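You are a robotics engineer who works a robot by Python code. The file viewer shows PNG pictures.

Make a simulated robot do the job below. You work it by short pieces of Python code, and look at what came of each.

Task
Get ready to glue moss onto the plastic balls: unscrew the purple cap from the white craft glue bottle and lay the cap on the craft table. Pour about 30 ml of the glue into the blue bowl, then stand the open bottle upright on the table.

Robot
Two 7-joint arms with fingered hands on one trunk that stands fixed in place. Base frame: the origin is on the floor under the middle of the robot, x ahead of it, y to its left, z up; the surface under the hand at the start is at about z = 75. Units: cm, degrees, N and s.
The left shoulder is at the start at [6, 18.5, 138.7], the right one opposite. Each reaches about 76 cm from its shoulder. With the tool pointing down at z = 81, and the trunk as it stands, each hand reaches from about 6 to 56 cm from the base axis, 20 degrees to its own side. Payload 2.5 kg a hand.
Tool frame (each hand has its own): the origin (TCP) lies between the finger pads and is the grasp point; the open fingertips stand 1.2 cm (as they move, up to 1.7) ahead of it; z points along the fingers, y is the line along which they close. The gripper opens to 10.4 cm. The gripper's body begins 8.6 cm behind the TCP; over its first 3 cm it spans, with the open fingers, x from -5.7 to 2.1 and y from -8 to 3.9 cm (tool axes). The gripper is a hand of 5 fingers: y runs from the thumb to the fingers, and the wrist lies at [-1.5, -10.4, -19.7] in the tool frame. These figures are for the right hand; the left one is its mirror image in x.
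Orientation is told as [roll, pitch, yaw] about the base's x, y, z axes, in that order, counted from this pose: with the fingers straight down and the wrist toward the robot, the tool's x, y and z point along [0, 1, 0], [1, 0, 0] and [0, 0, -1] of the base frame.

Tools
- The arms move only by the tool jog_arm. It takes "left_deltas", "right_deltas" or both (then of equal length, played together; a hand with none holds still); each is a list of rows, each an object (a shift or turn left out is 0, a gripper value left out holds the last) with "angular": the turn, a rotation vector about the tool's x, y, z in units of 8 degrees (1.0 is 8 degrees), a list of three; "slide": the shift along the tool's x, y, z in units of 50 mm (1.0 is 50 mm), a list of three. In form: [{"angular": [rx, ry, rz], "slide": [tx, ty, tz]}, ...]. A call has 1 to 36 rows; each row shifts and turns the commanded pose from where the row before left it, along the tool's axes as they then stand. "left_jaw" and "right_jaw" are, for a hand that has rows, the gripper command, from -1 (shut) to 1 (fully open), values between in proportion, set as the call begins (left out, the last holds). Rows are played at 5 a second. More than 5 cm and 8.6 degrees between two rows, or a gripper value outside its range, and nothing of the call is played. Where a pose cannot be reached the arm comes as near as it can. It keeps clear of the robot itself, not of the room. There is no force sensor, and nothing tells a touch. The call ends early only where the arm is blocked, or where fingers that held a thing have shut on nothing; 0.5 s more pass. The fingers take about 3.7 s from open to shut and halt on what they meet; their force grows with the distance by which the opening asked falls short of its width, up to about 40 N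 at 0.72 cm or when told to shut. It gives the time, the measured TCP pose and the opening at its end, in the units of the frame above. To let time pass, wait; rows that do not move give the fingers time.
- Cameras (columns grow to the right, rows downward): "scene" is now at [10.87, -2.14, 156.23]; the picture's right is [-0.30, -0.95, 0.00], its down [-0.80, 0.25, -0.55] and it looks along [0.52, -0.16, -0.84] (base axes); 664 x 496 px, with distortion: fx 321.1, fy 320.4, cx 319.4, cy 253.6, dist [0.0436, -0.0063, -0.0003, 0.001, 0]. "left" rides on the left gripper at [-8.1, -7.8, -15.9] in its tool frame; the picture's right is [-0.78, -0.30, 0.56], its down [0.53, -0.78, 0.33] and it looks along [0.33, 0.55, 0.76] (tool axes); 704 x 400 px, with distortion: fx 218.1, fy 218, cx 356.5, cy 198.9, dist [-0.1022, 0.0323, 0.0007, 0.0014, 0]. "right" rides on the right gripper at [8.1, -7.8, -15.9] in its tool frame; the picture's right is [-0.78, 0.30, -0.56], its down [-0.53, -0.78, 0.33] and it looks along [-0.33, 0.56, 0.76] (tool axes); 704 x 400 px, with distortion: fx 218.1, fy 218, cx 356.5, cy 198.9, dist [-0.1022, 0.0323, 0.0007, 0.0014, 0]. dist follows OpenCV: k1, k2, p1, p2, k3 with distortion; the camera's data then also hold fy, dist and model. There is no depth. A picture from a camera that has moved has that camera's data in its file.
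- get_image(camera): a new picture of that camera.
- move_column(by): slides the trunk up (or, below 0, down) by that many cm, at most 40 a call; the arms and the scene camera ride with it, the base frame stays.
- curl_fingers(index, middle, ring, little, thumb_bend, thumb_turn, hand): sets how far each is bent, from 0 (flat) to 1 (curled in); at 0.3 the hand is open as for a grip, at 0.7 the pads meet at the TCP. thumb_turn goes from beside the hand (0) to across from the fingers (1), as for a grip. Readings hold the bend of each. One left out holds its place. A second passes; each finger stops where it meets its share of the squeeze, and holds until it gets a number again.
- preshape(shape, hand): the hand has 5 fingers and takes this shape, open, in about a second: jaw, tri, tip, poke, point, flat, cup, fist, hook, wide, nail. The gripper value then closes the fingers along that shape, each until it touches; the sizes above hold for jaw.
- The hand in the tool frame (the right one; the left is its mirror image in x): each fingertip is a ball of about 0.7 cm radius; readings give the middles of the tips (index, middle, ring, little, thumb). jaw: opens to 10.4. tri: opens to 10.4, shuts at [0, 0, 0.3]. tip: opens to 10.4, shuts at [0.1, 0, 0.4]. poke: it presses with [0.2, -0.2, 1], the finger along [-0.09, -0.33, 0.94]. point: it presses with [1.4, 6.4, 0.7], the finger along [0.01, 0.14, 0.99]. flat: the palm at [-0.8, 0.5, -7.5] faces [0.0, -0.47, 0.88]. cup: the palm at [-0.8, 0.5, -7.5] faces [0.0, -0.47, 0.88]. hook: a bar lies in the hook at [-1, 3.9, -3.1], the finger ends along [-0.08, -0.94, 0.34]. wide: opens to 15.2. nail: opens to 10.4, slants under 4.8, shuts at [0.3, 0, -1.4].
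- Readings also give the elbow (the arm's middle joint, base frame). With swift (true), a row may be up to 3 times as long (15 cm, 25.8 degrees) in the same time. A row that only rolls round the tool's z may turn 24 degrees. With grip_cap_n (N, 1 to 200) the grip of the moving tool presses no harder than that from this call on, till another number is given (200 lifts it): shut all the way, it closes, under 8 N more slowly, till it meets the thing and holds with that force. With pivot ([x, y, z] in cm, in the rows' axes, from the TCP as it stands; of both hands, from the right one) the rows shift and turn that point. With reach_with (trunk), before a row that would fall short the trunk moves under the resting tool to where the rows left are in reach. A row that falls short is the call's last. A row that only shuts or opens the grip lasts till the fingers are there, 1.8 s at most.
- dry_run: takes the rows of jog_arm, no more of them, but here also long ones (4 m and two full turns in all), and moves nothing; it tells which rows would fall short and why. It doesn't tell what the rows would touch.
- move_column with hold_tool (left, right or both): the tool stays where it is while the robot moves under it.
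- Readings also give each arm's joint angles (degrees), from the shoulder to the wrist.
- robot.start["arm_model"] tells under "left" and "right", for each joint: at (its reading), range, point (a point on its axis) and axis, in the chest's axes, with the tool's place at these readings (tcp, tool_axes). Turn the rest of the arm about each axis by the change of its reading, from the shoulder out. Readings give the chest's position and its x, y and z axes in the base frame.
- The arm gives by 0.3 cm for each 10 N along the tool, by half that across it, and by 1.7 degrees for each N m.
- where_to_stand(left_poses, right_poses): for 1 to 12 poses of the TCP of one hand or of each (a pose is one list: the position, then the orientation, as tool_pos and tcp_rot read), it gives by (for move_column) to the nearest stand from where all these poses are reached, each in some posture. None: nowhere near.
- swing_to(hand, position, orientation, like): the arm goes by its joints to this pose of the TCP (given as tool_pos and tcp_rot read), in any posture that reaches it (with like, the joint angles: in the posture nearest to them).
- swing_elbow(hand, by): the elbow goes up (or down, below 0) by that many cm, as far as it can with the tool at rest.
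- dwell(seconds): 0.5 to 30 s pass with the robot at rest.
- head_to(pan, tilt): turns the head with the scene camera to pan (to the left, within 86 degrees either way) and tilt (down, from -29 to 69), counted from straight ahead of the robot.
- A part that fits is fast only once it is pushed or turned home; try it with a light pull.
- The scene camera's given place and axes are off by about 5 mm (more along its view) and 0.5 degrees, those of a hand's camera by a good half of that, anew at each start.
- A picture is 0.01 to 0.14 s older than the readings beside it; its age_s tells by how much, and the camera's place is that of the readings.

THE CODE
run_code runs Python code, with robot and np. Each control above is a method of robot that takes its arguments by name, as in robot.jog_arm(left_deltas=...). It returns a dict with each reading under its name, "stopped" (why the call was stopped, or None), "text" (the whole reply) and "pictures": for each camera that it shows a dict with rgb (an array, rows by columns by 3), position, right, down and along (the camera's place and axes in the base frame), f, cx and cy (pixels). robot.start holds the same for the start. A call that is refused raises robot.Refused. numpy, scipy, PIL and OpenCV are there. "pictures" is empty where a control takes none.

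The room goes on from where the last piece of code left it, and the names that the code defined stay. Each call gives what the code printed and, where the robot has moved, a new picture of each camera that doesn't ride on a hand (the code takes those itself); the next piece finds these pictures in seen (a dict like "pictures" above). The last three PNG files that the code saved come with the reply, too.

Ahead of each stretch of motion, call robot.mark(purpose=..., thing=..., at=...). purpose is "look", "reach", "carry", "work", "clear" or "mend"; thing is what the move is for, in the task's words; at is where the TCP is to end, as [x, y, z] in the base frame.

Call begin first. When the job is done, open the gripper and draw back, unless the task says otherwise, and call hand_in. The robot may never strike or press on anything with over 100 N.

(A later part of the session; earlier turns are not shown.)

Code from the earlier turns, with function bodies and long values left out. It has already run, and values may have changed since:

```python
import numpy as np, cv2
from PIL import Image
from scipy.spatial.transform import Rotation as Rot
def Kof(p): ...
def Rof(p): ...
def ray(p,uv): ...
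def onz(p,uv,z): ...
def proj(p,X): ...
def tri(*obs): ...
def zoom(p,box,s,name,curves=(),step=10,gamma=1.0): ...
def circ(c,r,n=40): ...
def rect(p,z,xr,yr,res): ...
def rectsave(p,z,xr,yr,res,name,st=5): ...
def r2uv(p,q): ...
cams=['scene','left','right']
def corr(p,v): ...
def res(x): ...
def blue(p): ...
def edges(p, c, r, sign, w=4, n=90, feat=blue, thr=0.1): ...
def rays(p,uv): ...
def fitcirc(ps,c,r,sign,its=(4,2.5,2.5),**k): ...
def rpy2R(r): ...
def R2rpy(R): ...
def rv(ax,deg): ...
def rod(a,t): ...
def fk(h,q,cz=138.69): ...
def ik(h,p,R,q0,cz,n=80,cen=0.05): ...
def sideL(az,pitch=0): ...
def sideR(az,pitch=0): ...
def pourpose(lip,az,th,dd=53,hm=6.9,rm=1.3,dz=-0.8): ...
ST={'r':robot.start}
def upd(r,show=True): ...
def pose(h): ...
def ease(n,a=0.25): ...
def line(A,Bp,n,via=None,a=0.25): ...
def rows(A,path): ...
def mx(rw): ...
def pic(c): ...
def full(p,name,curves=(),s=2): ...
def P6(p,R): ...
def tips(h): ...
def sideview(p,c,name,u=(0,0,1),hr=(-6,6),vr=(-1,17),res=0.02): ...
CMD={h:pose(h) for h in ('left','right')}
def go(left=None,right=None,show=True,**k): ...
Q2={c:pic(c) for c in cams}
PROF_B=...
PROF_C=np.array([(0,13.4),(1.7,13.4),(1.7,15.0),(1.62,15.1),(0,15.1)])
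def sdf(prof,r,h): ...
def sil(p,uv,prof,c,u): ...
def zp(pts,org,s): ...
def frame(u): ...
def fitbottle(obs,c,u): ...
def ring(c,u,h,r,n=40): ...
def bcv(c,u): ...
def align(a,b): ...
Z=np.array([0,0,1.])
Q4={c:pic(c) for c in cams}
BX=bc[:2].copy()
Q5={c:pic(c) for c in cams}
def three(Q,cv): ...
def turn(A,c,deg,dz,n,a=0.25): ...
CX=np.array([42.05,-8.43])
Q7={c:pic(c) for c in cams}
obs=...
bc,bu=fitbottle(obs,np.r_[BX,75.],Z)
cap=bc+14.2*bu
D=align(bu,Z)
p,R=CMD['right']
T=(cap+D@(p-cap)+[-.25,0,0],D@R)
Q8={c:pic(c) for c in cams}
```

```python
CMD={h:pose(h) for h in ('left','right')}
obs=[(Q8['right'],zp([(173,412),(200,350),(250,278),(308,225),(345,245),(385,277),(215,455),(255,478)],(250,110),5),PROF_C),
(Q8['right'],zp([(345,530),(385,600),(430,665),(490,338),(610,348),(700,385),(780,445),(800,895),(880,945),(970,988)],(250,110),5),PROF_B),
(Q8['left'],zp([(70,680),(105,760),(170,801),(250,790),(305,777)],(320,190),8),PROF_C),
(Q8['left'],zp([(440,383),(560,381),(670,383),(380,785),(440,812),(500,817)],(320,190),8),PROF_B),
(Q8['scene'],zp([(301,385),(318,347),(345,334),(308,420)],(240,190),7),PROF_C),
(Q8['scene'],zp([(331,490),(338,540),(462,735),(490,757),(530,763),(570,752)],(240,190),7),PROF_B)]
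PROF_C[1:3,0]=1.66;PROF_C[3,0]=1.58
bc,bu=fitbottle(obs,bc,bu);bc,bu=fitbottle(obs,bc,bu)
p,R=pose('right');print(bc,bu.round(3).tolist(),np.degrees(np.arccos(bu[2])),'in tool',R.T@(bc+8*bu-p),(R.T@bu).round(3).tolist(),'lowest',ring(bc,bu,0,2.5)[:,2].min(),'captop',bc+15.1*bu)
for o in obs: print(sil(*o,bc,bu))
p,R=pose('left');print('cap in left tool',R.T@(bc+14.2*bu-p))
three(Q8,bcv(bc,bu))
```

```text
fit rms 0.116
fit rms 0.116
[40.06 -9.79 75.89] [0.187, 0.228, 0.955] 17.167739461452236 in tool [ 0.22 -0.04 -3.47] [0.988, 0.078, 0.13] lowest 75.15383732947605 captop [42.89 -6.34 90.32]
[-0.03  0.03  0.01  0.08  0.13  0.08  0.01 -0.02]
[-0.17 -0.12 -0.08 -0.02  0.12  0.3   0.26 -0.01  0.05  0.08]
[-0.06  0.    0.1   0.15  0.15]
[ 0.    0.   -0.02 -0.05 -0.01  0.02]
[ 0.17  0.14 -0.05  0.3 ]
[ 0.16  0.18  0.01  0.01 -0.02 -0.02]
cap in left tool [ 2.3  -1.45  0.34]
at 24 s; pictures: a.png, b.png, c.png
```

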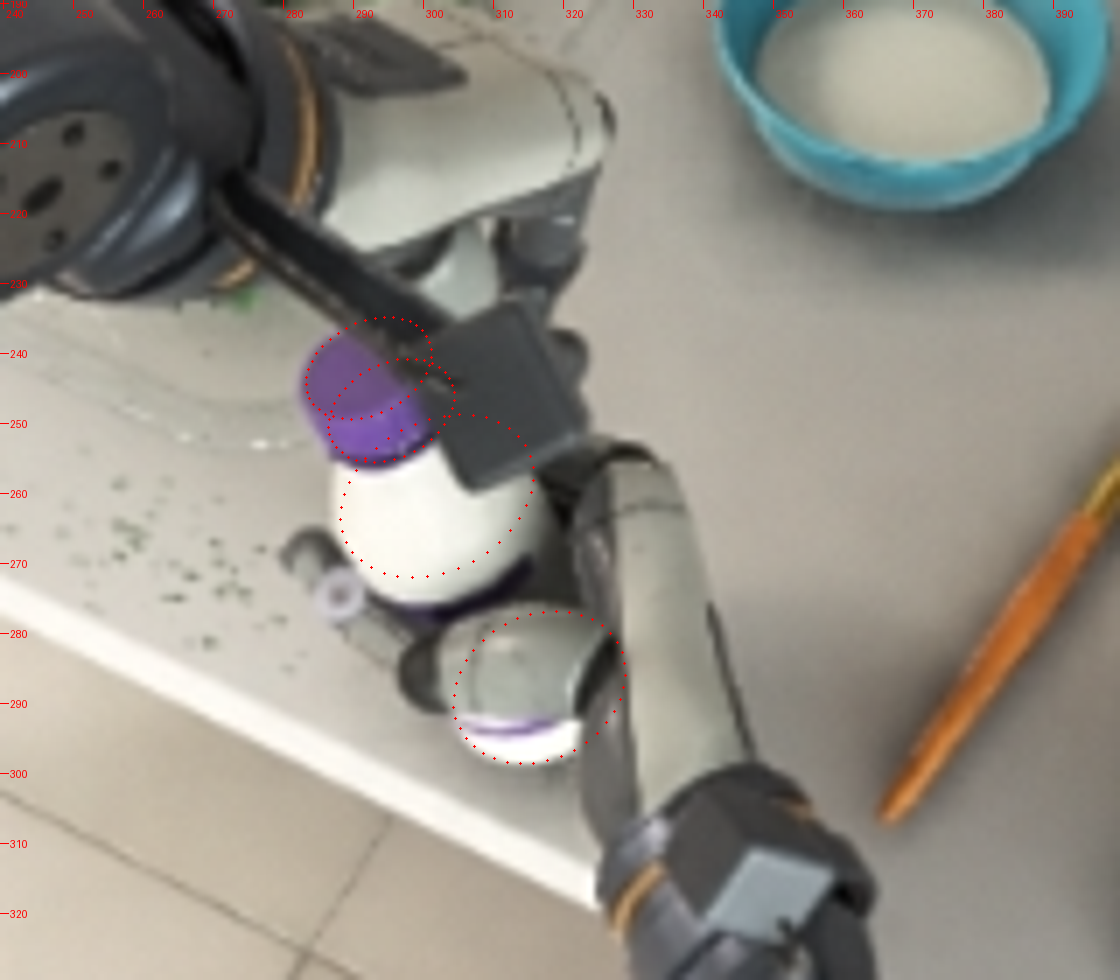

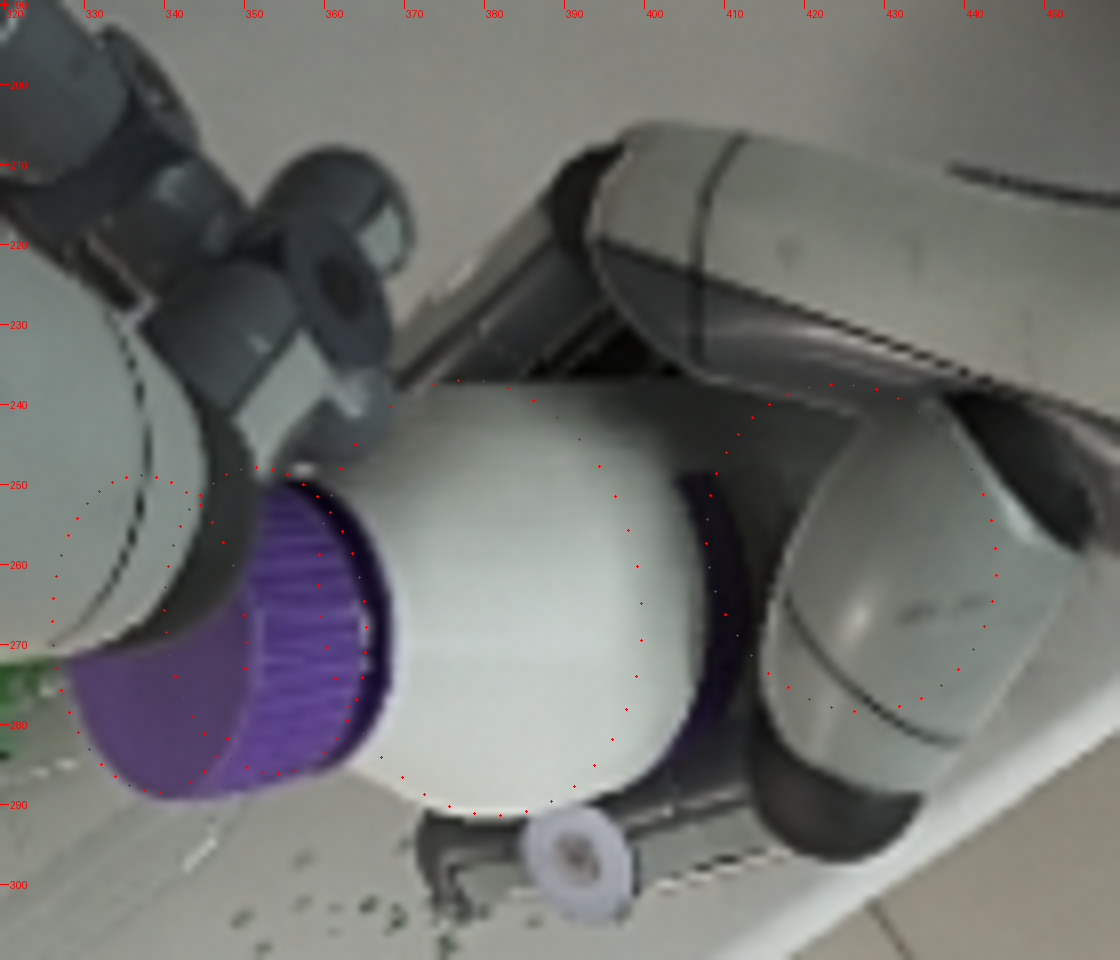

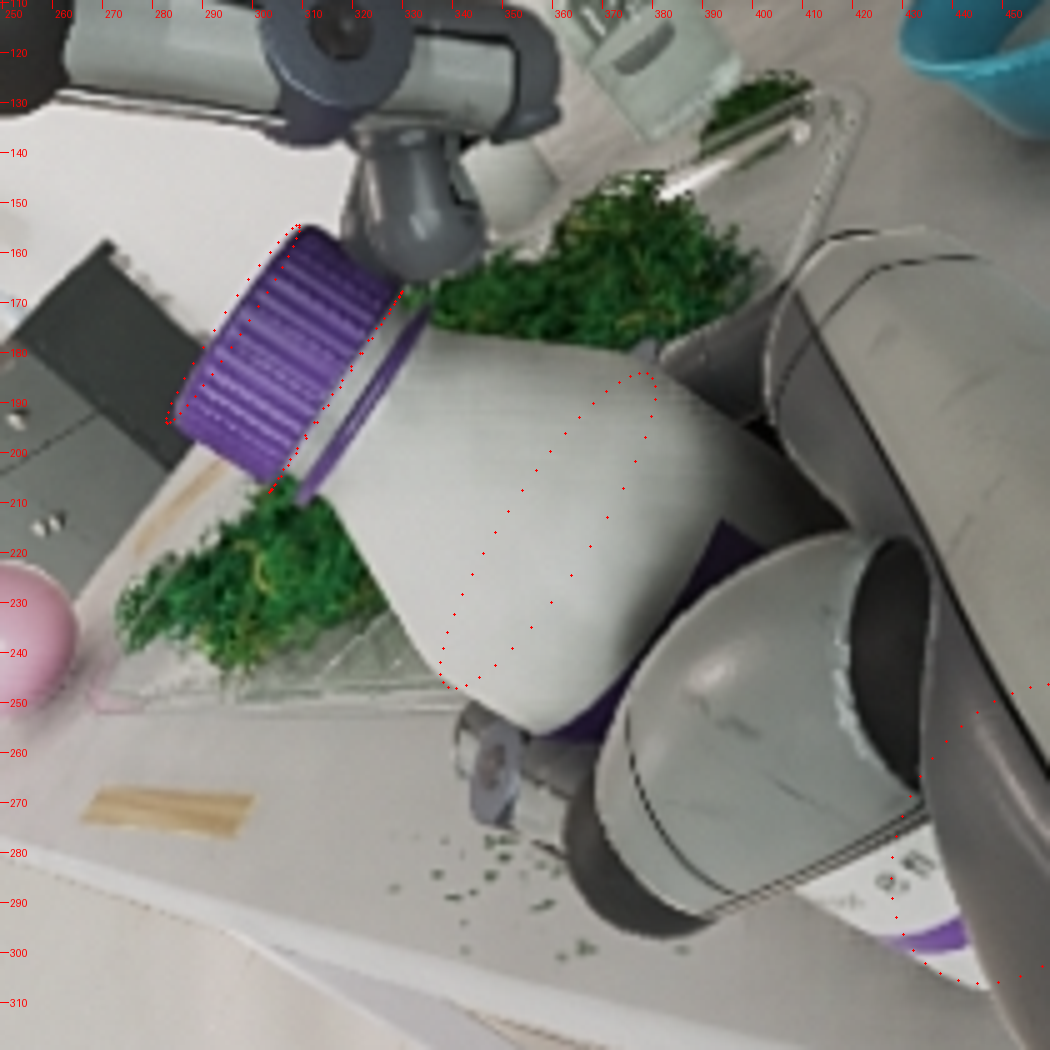

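```python
D=rv(Z,-12)@align(bu,Z); p,R=CMD['right']; BX=np.array([42.8,-7.8])
T=(np.r_[BX,76.6]+D@(p-bc),D@R); print(T[0],R2rpy(T[1]),'wrist',T[0]+T[1]@[-1.5,-10.4,-19.7])
pr=[CMD['right']]*3+line(CMD['right'],T,10,via=(p+T[0])/2+[0,0,1.0])
for pp,RR in pr[::2]: print((pp+RR@[-1.5,-10.4,-19.7]),(pp+RR@[-5.8,-5,-12])[2])
TL=(np.r_[BX+[-.75,.65],96.0],rpy2R([0,0,-130]))
pl=line(CMD['left'],TL,13,via=CMD['left'][0]+[0,0,7.5])
print(mx(rows(CMD['left'],pl)),mx(rows(CMD['right'],pr)))
d=robot.dry_run(left_deltas=rows(CMD['left'],pl),right_deltas=rows(CMD['right'],pr));print(d['text'])
if d['text'].startswith('every row'):
    robot.mark(purpose='mend',thing='purple cap',at=TL[0].tolist())
    r=go(pl,pr,left_jaw=0.3)
    if not r['stopped']: r=upd(robot.preshape(shape='jaw',hand='left'))
Q9={c:pic(c) for c in cams}
three(Q9,bcv(np.r_[BX,76.6],Z))
```

```text
[45.67 -5.85 84.84] [ 97.51  -4.45 -55.29] wrist [24.05 -8.59 79.98]
[ 22.94 -13.17  83.59] 78.59065032944869
[ 22.94 -13.17  83.59] 78.59065032944869
[ 22.95 -12.75  83.36] 78.58986116807421
[ 23.09 -11.65  82.63] 78.4301339146968
[ 23.38 -10.42  81.66] 78.04149277453136
[23.82 -9.14 80.51] 77.45203155958252
[24.05 -8.59 79.98] 77.15259974054227
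(np.float64(1.1791993661194327), np.float64(7.712991512151648)) (np.float64(0.4890627142420398), np.float64(2.789349630984541))
every row is in reach
left fingertips at the last pose, as now bent (base frame): [[42.0, -6.8, 95.9], [42.7, -7.9, 95.8], [44.3, -8.4, 102.7], [45.3, -9.3, 103.3], [40.2, -7.1, 96.5]]
right fingertips at the last pose, as now bent (base frame): [[46.5, -6.9, 85.4], [45.7, -6.1, 83.9], [46.3, -6.5, 82.2], [46.1, -7.9, 80.4], [44.7, -4.5, 84.6]]
t 27.3 stopped None chest [-0.04, -0.05, 118.62]
left [42.22, -7.21, 95.93] [-0.3, -0.1, -129.9] w 7.14 q [69.1, 0.8, -56.3, 59.1, 91.1, -98.1, -75.3] el [31.7, 16.75, 110.15]
right [45.52, -5.84, 84.89] [97.8, -4.1, -55.2] w 2.03 q [2.2, 17.5, -52.2, 77.5, 75.4, 58.7, 37.2] el [8.11, -24.92, 92.66]
left err [ 0.17 -0.06 -0.07] [0.12 0.29 0.1 ] tips [[-0.19, 4.37, 0.18], [0.96, 4.17, 0.37], [2.48, -0.69, -5.65], [3.68, -0.83, -6.3], [-0.15, -4.31, 0.37]] [0.42, 0.43, 0.95, 0.96, 0.41, 0.99]
right err [-0.15  0.01  0.05] [ 0.46 -0.04  0.11] tips [[0.4, 1.44, 0.16], [-0.99, 0.12, -0.35], [-2.64, 0.58, -0.15], [-4.29, 1.35, -1.38], [0.03, -1.68, 0.09]] [0.67, 0.73, 0.71, 0.68, 0.58, 1.0]
t 28.2 stopped None chest [-0.04, -0.05, 118.62]
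left [42.24, -7.17, 95.92] [-0.4, -0.1, -129.8] w 9.65 q [69.0, 0.9, -56.3, 59.1, 91.0, -98.1, -75.2] el [31.44, 17.22, 109.98]
right [45.51, -5.85, 84.87] [97.7, -4.1, -55.2] w 2.03 q [2.1, 17.5, -52.2, 77.5, 75.4, 58.6, 37.1] el [8.11, -24.92, 92.66]
at 28 s; pictures: scene, a.png, b.png, c.png
```

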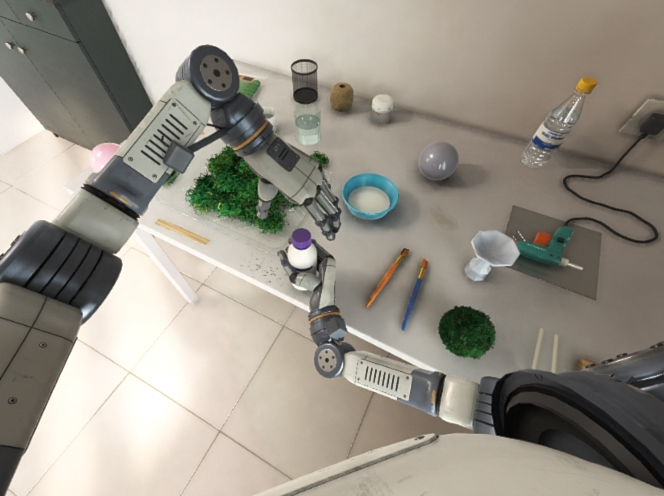

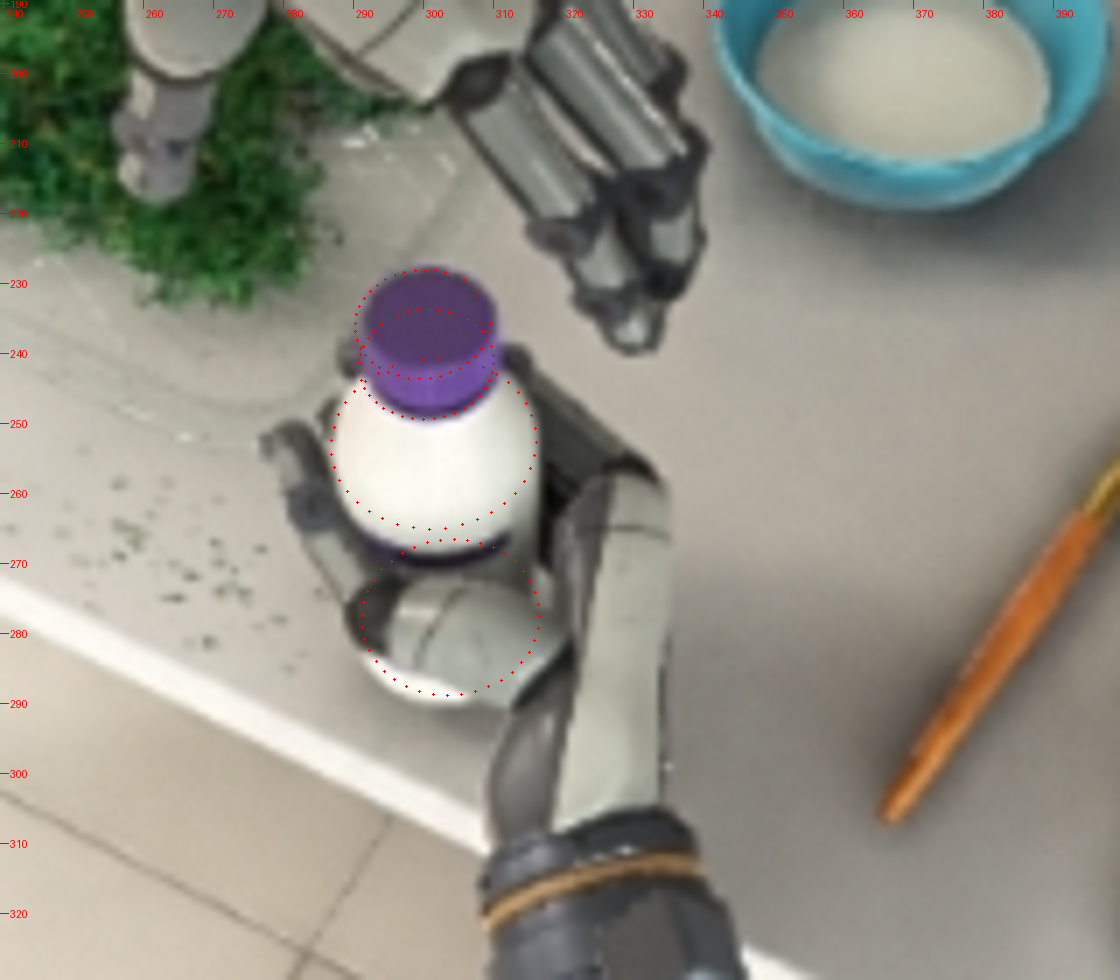

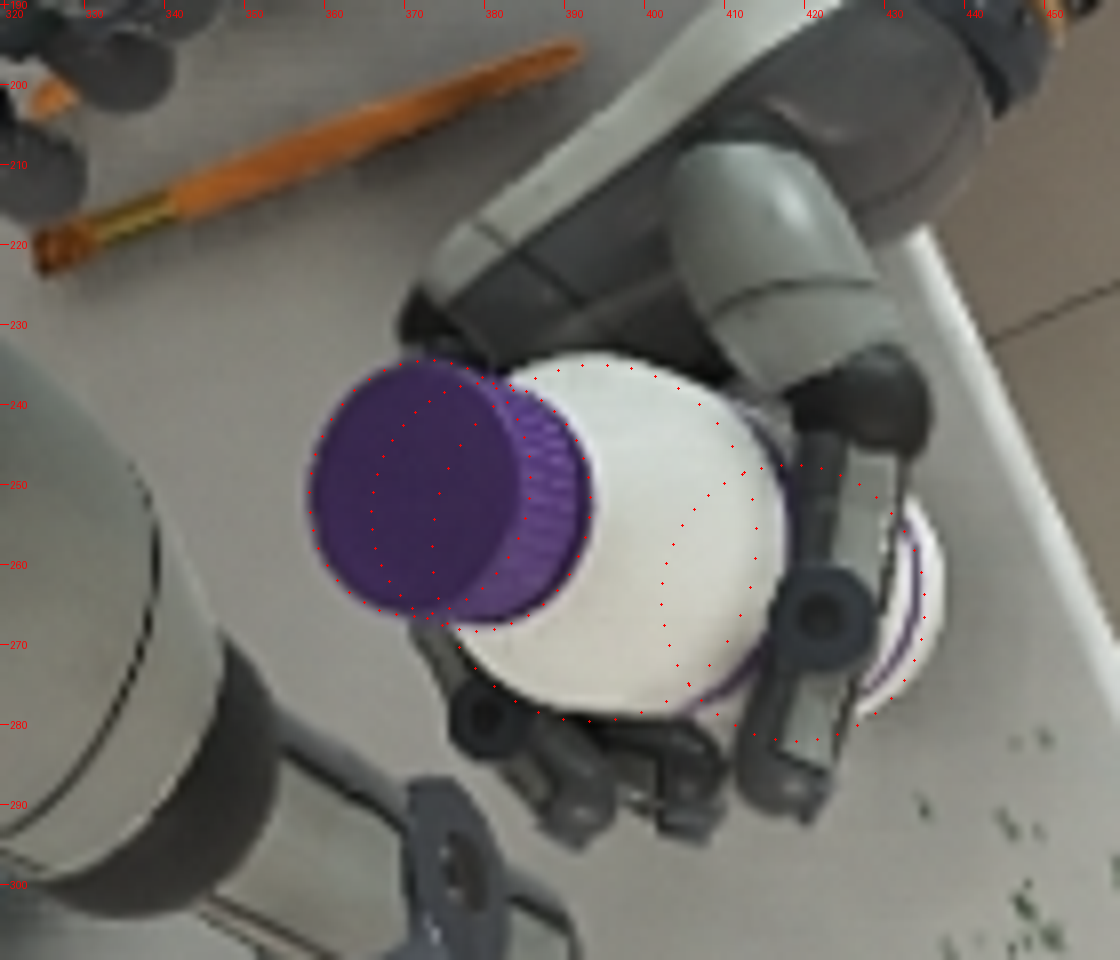

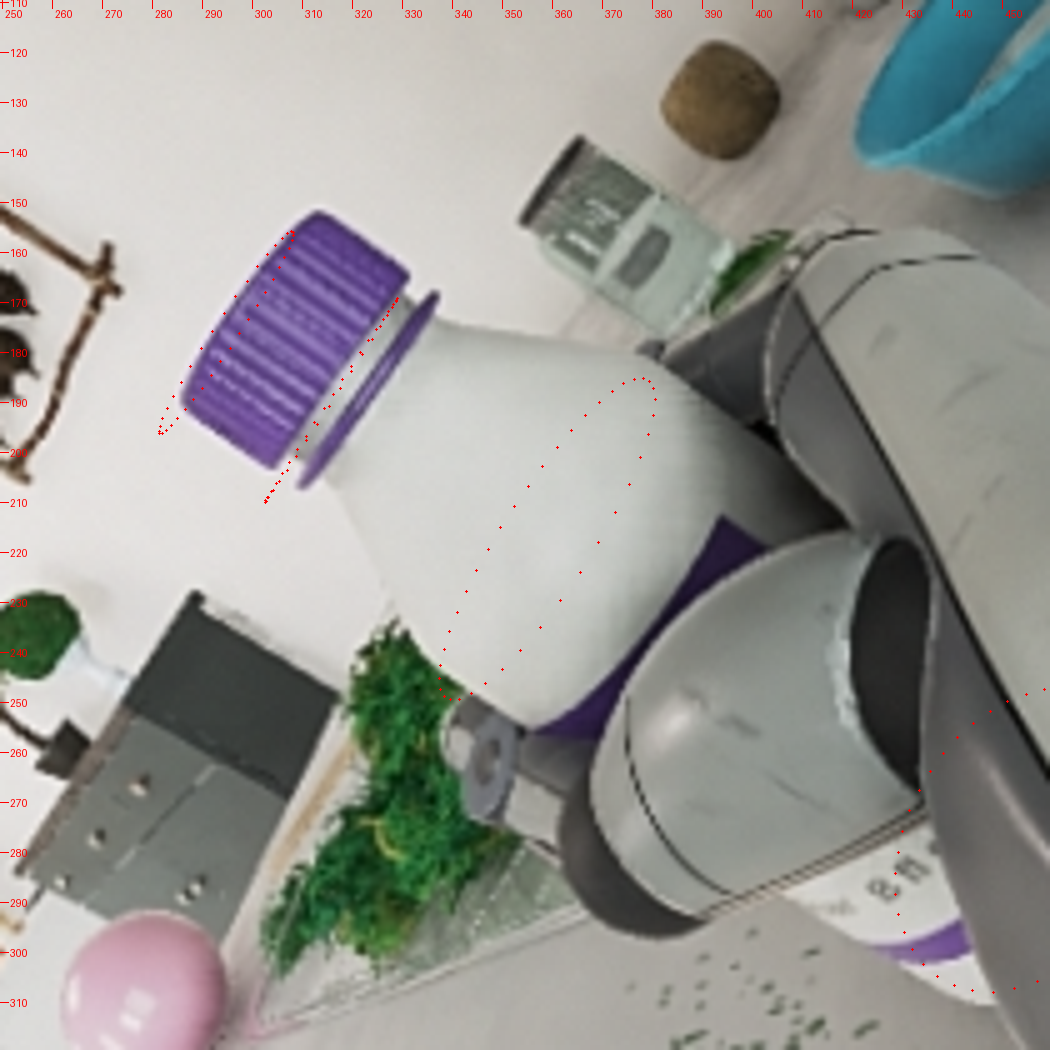

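```python
obs=[(Q9['right'],zp([(180,402),(210,335),(260,263),(318,209),(360,235),(400,267),(222,440),(262,463)],(250,110),5),PROF_C),
(Q9['right'],zp([(345,512),(385,590),(430,660),(490,329),(610,346),(700,383),(780,445),(790,903),(880,960),(970,1002)],(250,110),5),PROF_B),
(Q9['left'],zp([(306,495),(340,402),(425,355),(340,582),(410,618),(480,625),(490,372)],(320,190),8),PROF_C),
(Q9['left'],zp([(590,351),(670,368),(480,668),(540,707),(630,717),(900,680),(946,585),(925,510)],(320,190),8),PROF_B),
(Q9['scene'],zp([(362,322),(382,281),(430,266),(478,283),(497,322),(364,365)],(240,190),7),PROF_C),
(Q9['scene'],zp([(331,450),(345,392),(538,440),(522,390),(362,660),(395,692),(440,703)],(240,190),7),PROF_B)]
bc,bu=fitbottle(obs,np.r_[BX,76.6],Z)
p,R=pose('right');print(bc,bu.round(3).tolist(),np.degrees(np.arccos(bu[2])),'in tool',R.T@(bc+8*bu-p),(R.T@bu).round(3).tolist(),'captop',bc+15.1*bu)
for o in obs: print(sil(*o,bc,bu))
cap=bc+14.25*bu
RL=rpy2R([0,0,-130]); CMD['left']=pose('left')
TL=(cap-RL@[0.9,0,0.15],RL);print(TL[0])
robot.mark(purpose='reach',thing='purple cap',at=TL[0].tolist())
r=go(line(CMD['left'],TL,6),left_jaw=0.1)
Q10={c:pic(c) for c in cams}
three(Q10,bcv(bc,bu)+[tips('left')])
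```

```text
fit rms 0.118
[42.32 -7.67 76.57] [0.039, -0.031, 0.999] 2.854187440008973 in tool [ 0.16  0.04 -3.56] [0.982, 0.119, 0.147] captop [42.91 -8.15 91.65]
[-0.03  0.01  0.03  0.14  0.16  0.12 -0.04 -0.09]
[-0.18 -0.11 -0.09  0.01  0.09  0.21  0.17 -0.01  0.   -0.1 ]
[-0.12 -0.11  0.08 -0.1   0.03  0.08  0.14]
[ 0.05  0.11 -0.04  0.06  0.05 -0.05  0.13  0.12]
[ 0.15  0.17  0.09 -0.05 -0.14  0.19]
[ 0.21  0.24 -0.16 -0.09  0.13 -0.02 -0.16]
[42.18 -7.54 90.95]
t 30.0 stopped None chest [-0.04, -0.05, 118.62]
left [42.13, -7.48, 90.9] [0.0, 0.1, -130.0] w 5.84 q [64.2, 0.3, -58.3, 56.5, 87.7, -93.6, -80.2] el [30.76, 17.48, 107.81]
right [45.51, -5.85, 84.87] [97.7, -4.1, -55.2] w 2.03 q [2.1, 17.5, -52.2, 77.5, 75.4, 58.6, 37.1] el [8.11, -24.92, 92.66]
left err [-0.05  0.06 -0.05] [ 0.08 -0.06  0.  ] tips [[-0.03, 3.84, 0.33], [1.11, 3.73, 0.37], [2.69, 3.54, 0.0], [4.34, 3.81, -1.17], [0.02, -3.59, 0.33]] [0.47, 0.47, 0.48, 0.48, 0.48, 1.0]
at 30 s; pictures: scene, a.png, b.png, c.png
```

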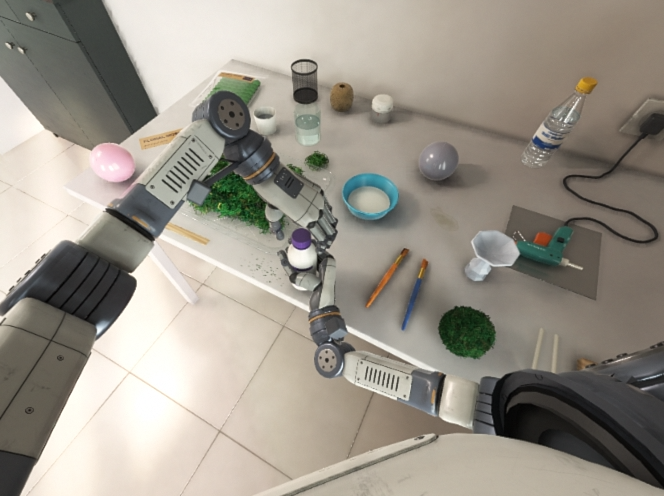

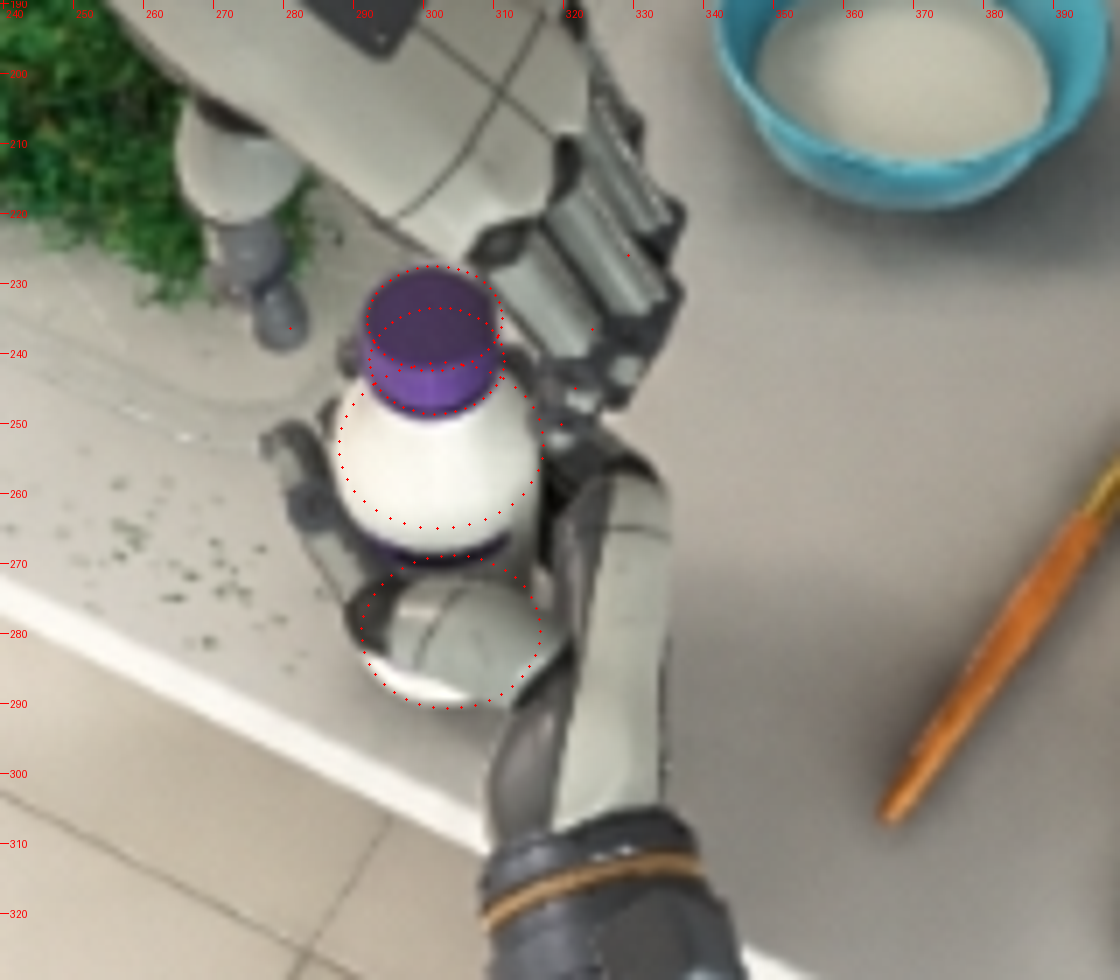

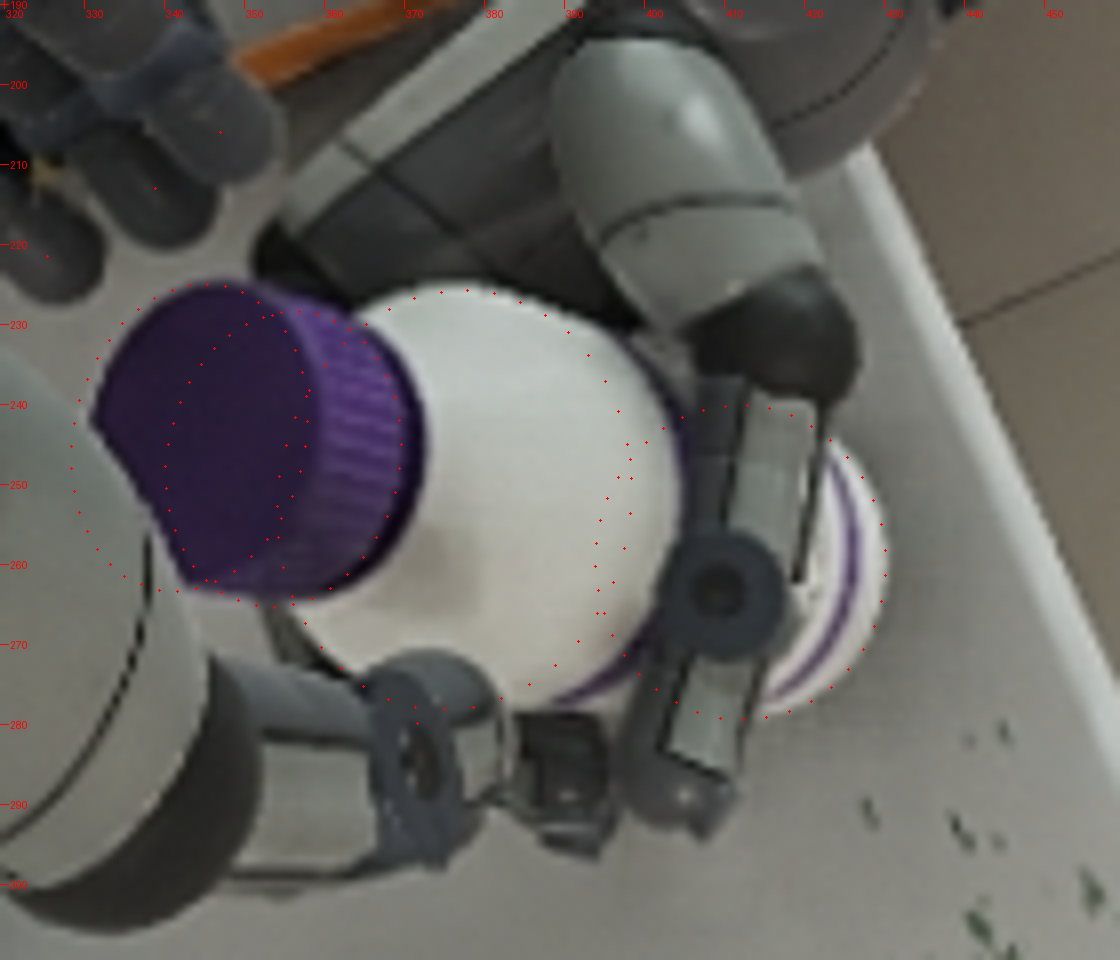

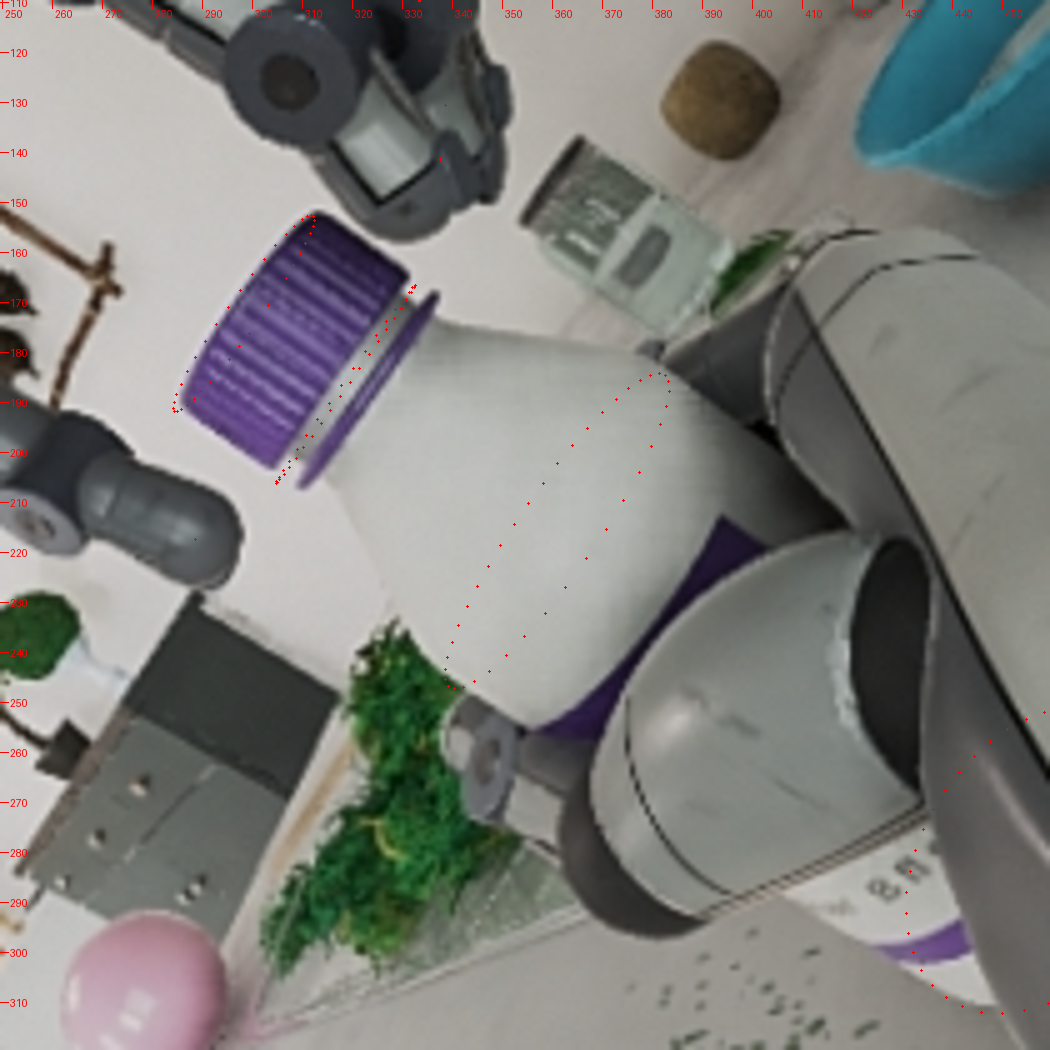

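```python
TL=(CMD['left'][0]+[0,0,0.12],RL)
r=go(line(CMD['left'],TL,2)+[TL]*4,left_jaw=-1)
Q11={c:pic(c) for c in cams}
three(Q11,[tips('left')])
```

```text
t 33.9 stopped None chest [-0.04, -0.05, 118.62]
left [41.87, -7.79, 90.96] [0.1, -0.3, -130.2] w 0.67 q [64.1, 0.2, -58.3, 56.9, 88.0, -93.7, -80.0] el [30.6, 16.84, 108.03]
right [45.85, -5.7, 84.83] [96.9, -4.2, -54.8] w 2.03 q [2.2, 17.4, -52.1, 78.0, 76.1, 57.6, 36.0] el [8.11, -24.92, 92.66]
left err [-0.31 -0.25 -0.11] [-0.29  0.12 -0.2 ] tips [[-0.64, 1.04, 0.36], [1.01, 0.97, 0.0], [2.74, 0.37, -0.22], [4.17, 0.8, -1.26], [-0.69, 0.56, -0.26]] [0.67, 0.7, 0.71, 0.7, 0.71, 1.0]
at 34 s; pictures: scene, a.png, b.png, c.png
```

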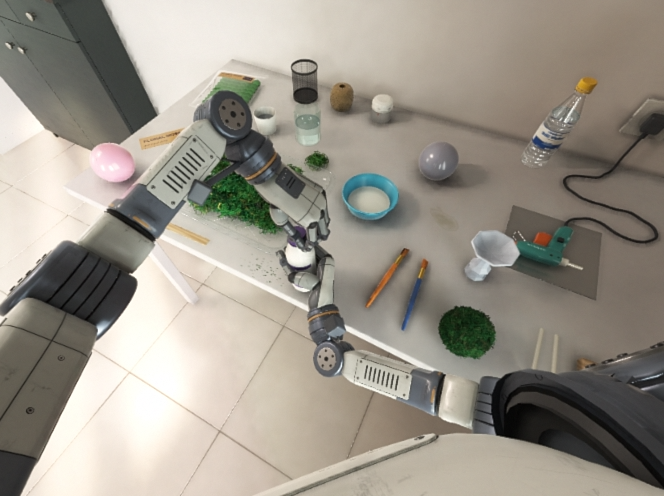

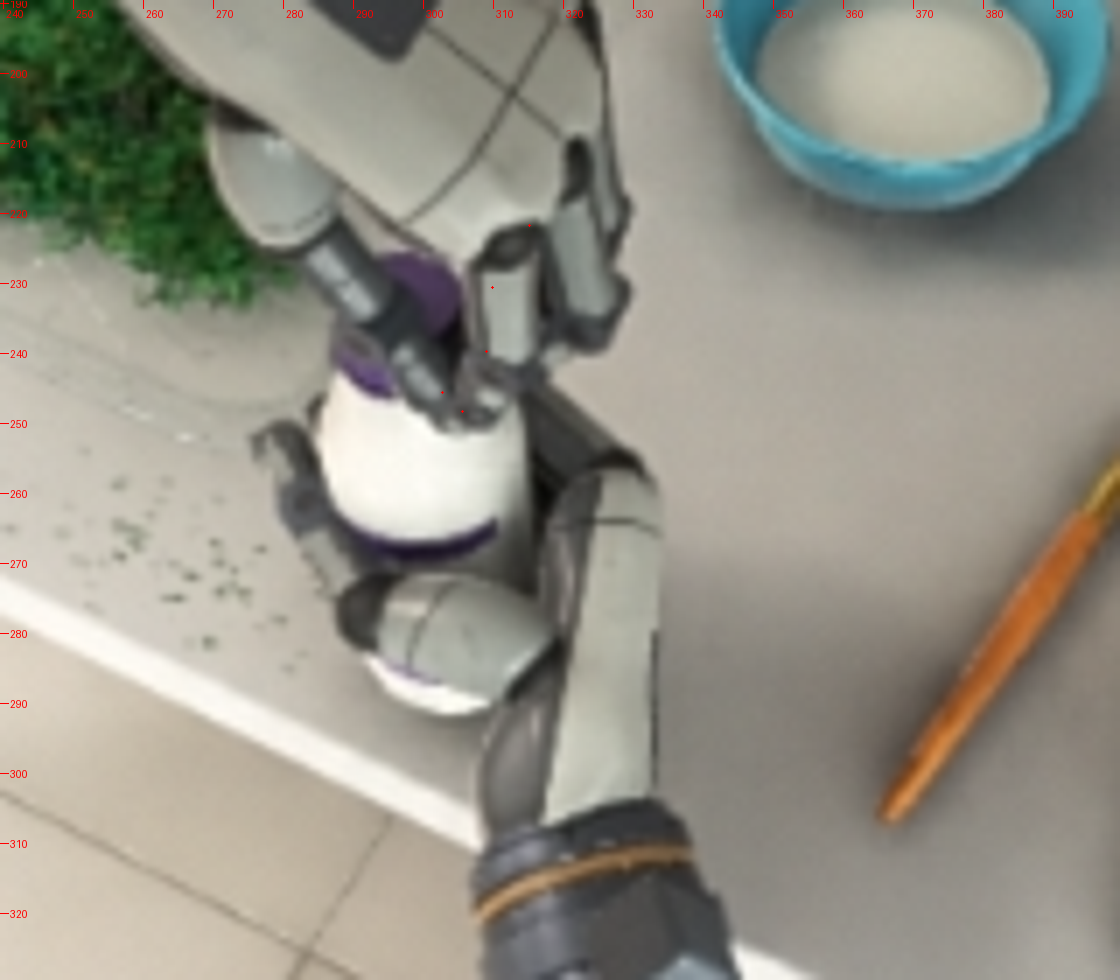

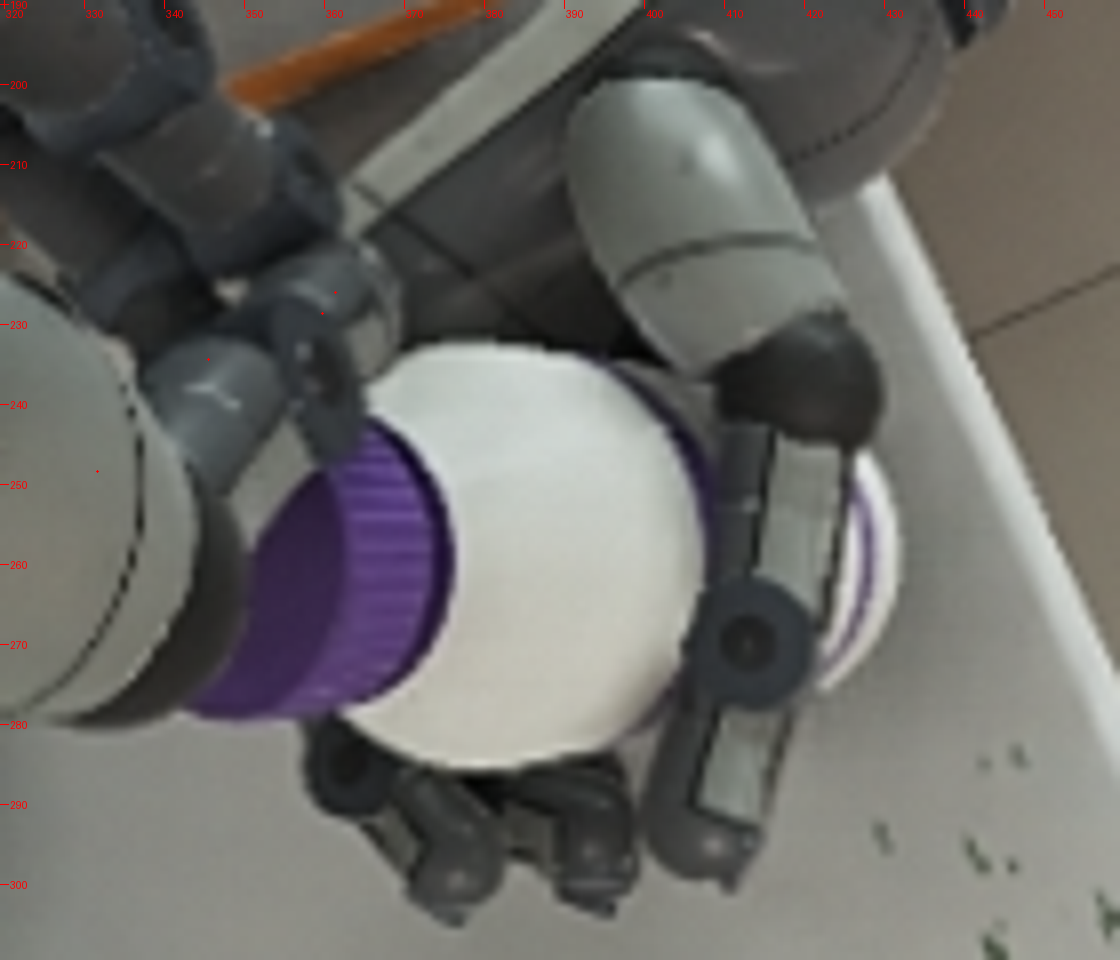

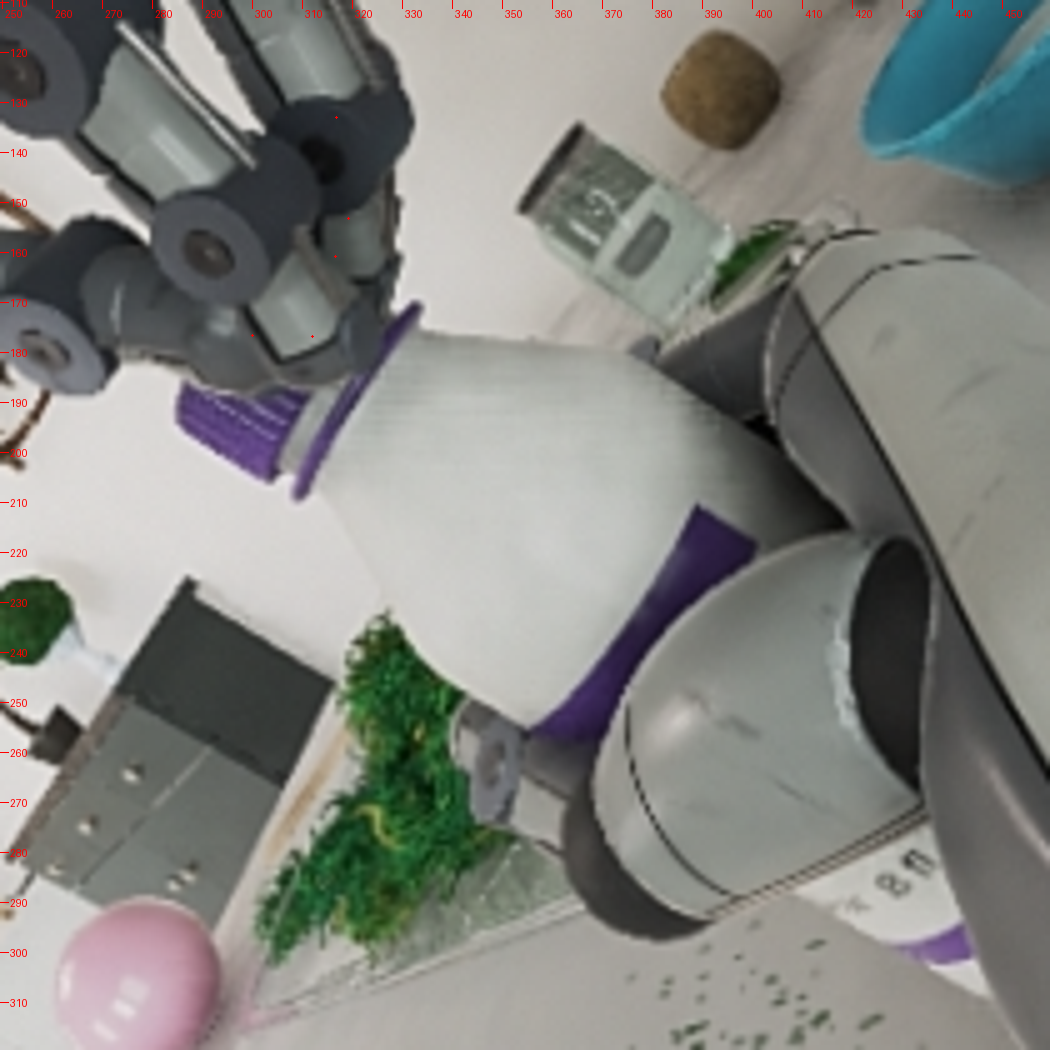

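```python
TL=(cap-RL@[0.1,0,0.2],RL)
robot.mark(purpose='mend',thing='purple cap',at=TL[0].tolist())
r=go([CMD['left']]*7+line(CMD['left'],TL,3),left_jaw=0.05)
print(r['right_fingertips'],r['right_bend'])
Q12={c:pic(c) for c in cams}
three(Q12,bcv(bc,bu)+[tips('left')])
ims=[zoom(Q['right'],(275,140,360,225),6,'t.png',step=0) for Q in (Q2,Q4,Q5,Q8,Q10,Q12)]
W=Image.new('RGB',(1530,1020))
for i,im in enumerate(ims): W.paste(im,((i%3)*510,(i//3)*510))
W.save('a.png')
import os;os.remove('t.png')
```

```text
t 36.9 stopped None chest [-0.04, -0.05, 118.62]
left [42.87, -7.94, 91.05] [0.0, 0.1, -130.0] w 5.5 q [65.5, -1.7, -58.2, 52.4, 87.6, -93.6, -81.9] el [31.03, 16.21, 108.46]
right [45.7, -5.96, 84.87] [97.7, -4.2, -55.3] w 2.07 q [2.1, 17.5, -52.2, 77.5, 75.4, 58.6, 37.2] el [8.11, -24.92, 92.66]
left err [0.07 0.12 0.05] [ 0.08 -0.06  0.  ] tips [[-0.55, 3.48, 0.33], [1.19, 3.5, 0.44], [2.75, 3.46, 0.0], [4.29, 3.71, -1.34], [0.01, -3.5, 0.3]] [0.49, 0.49, 0.49, 0.49, 0.5, 1.0]
[[0.92, 1.28, 0.22], [-0.93, 0.2, -0.2], [-2.6, 0.66, 0.0], [-4.14, 1.4, -1.35], [0.04, -1.83, 0.01]] [0.67, 0.73, 0.7, 0.68, 0.58, 1.0]
at 37 s; pictures: scene, b.png, c.png, a.png
```

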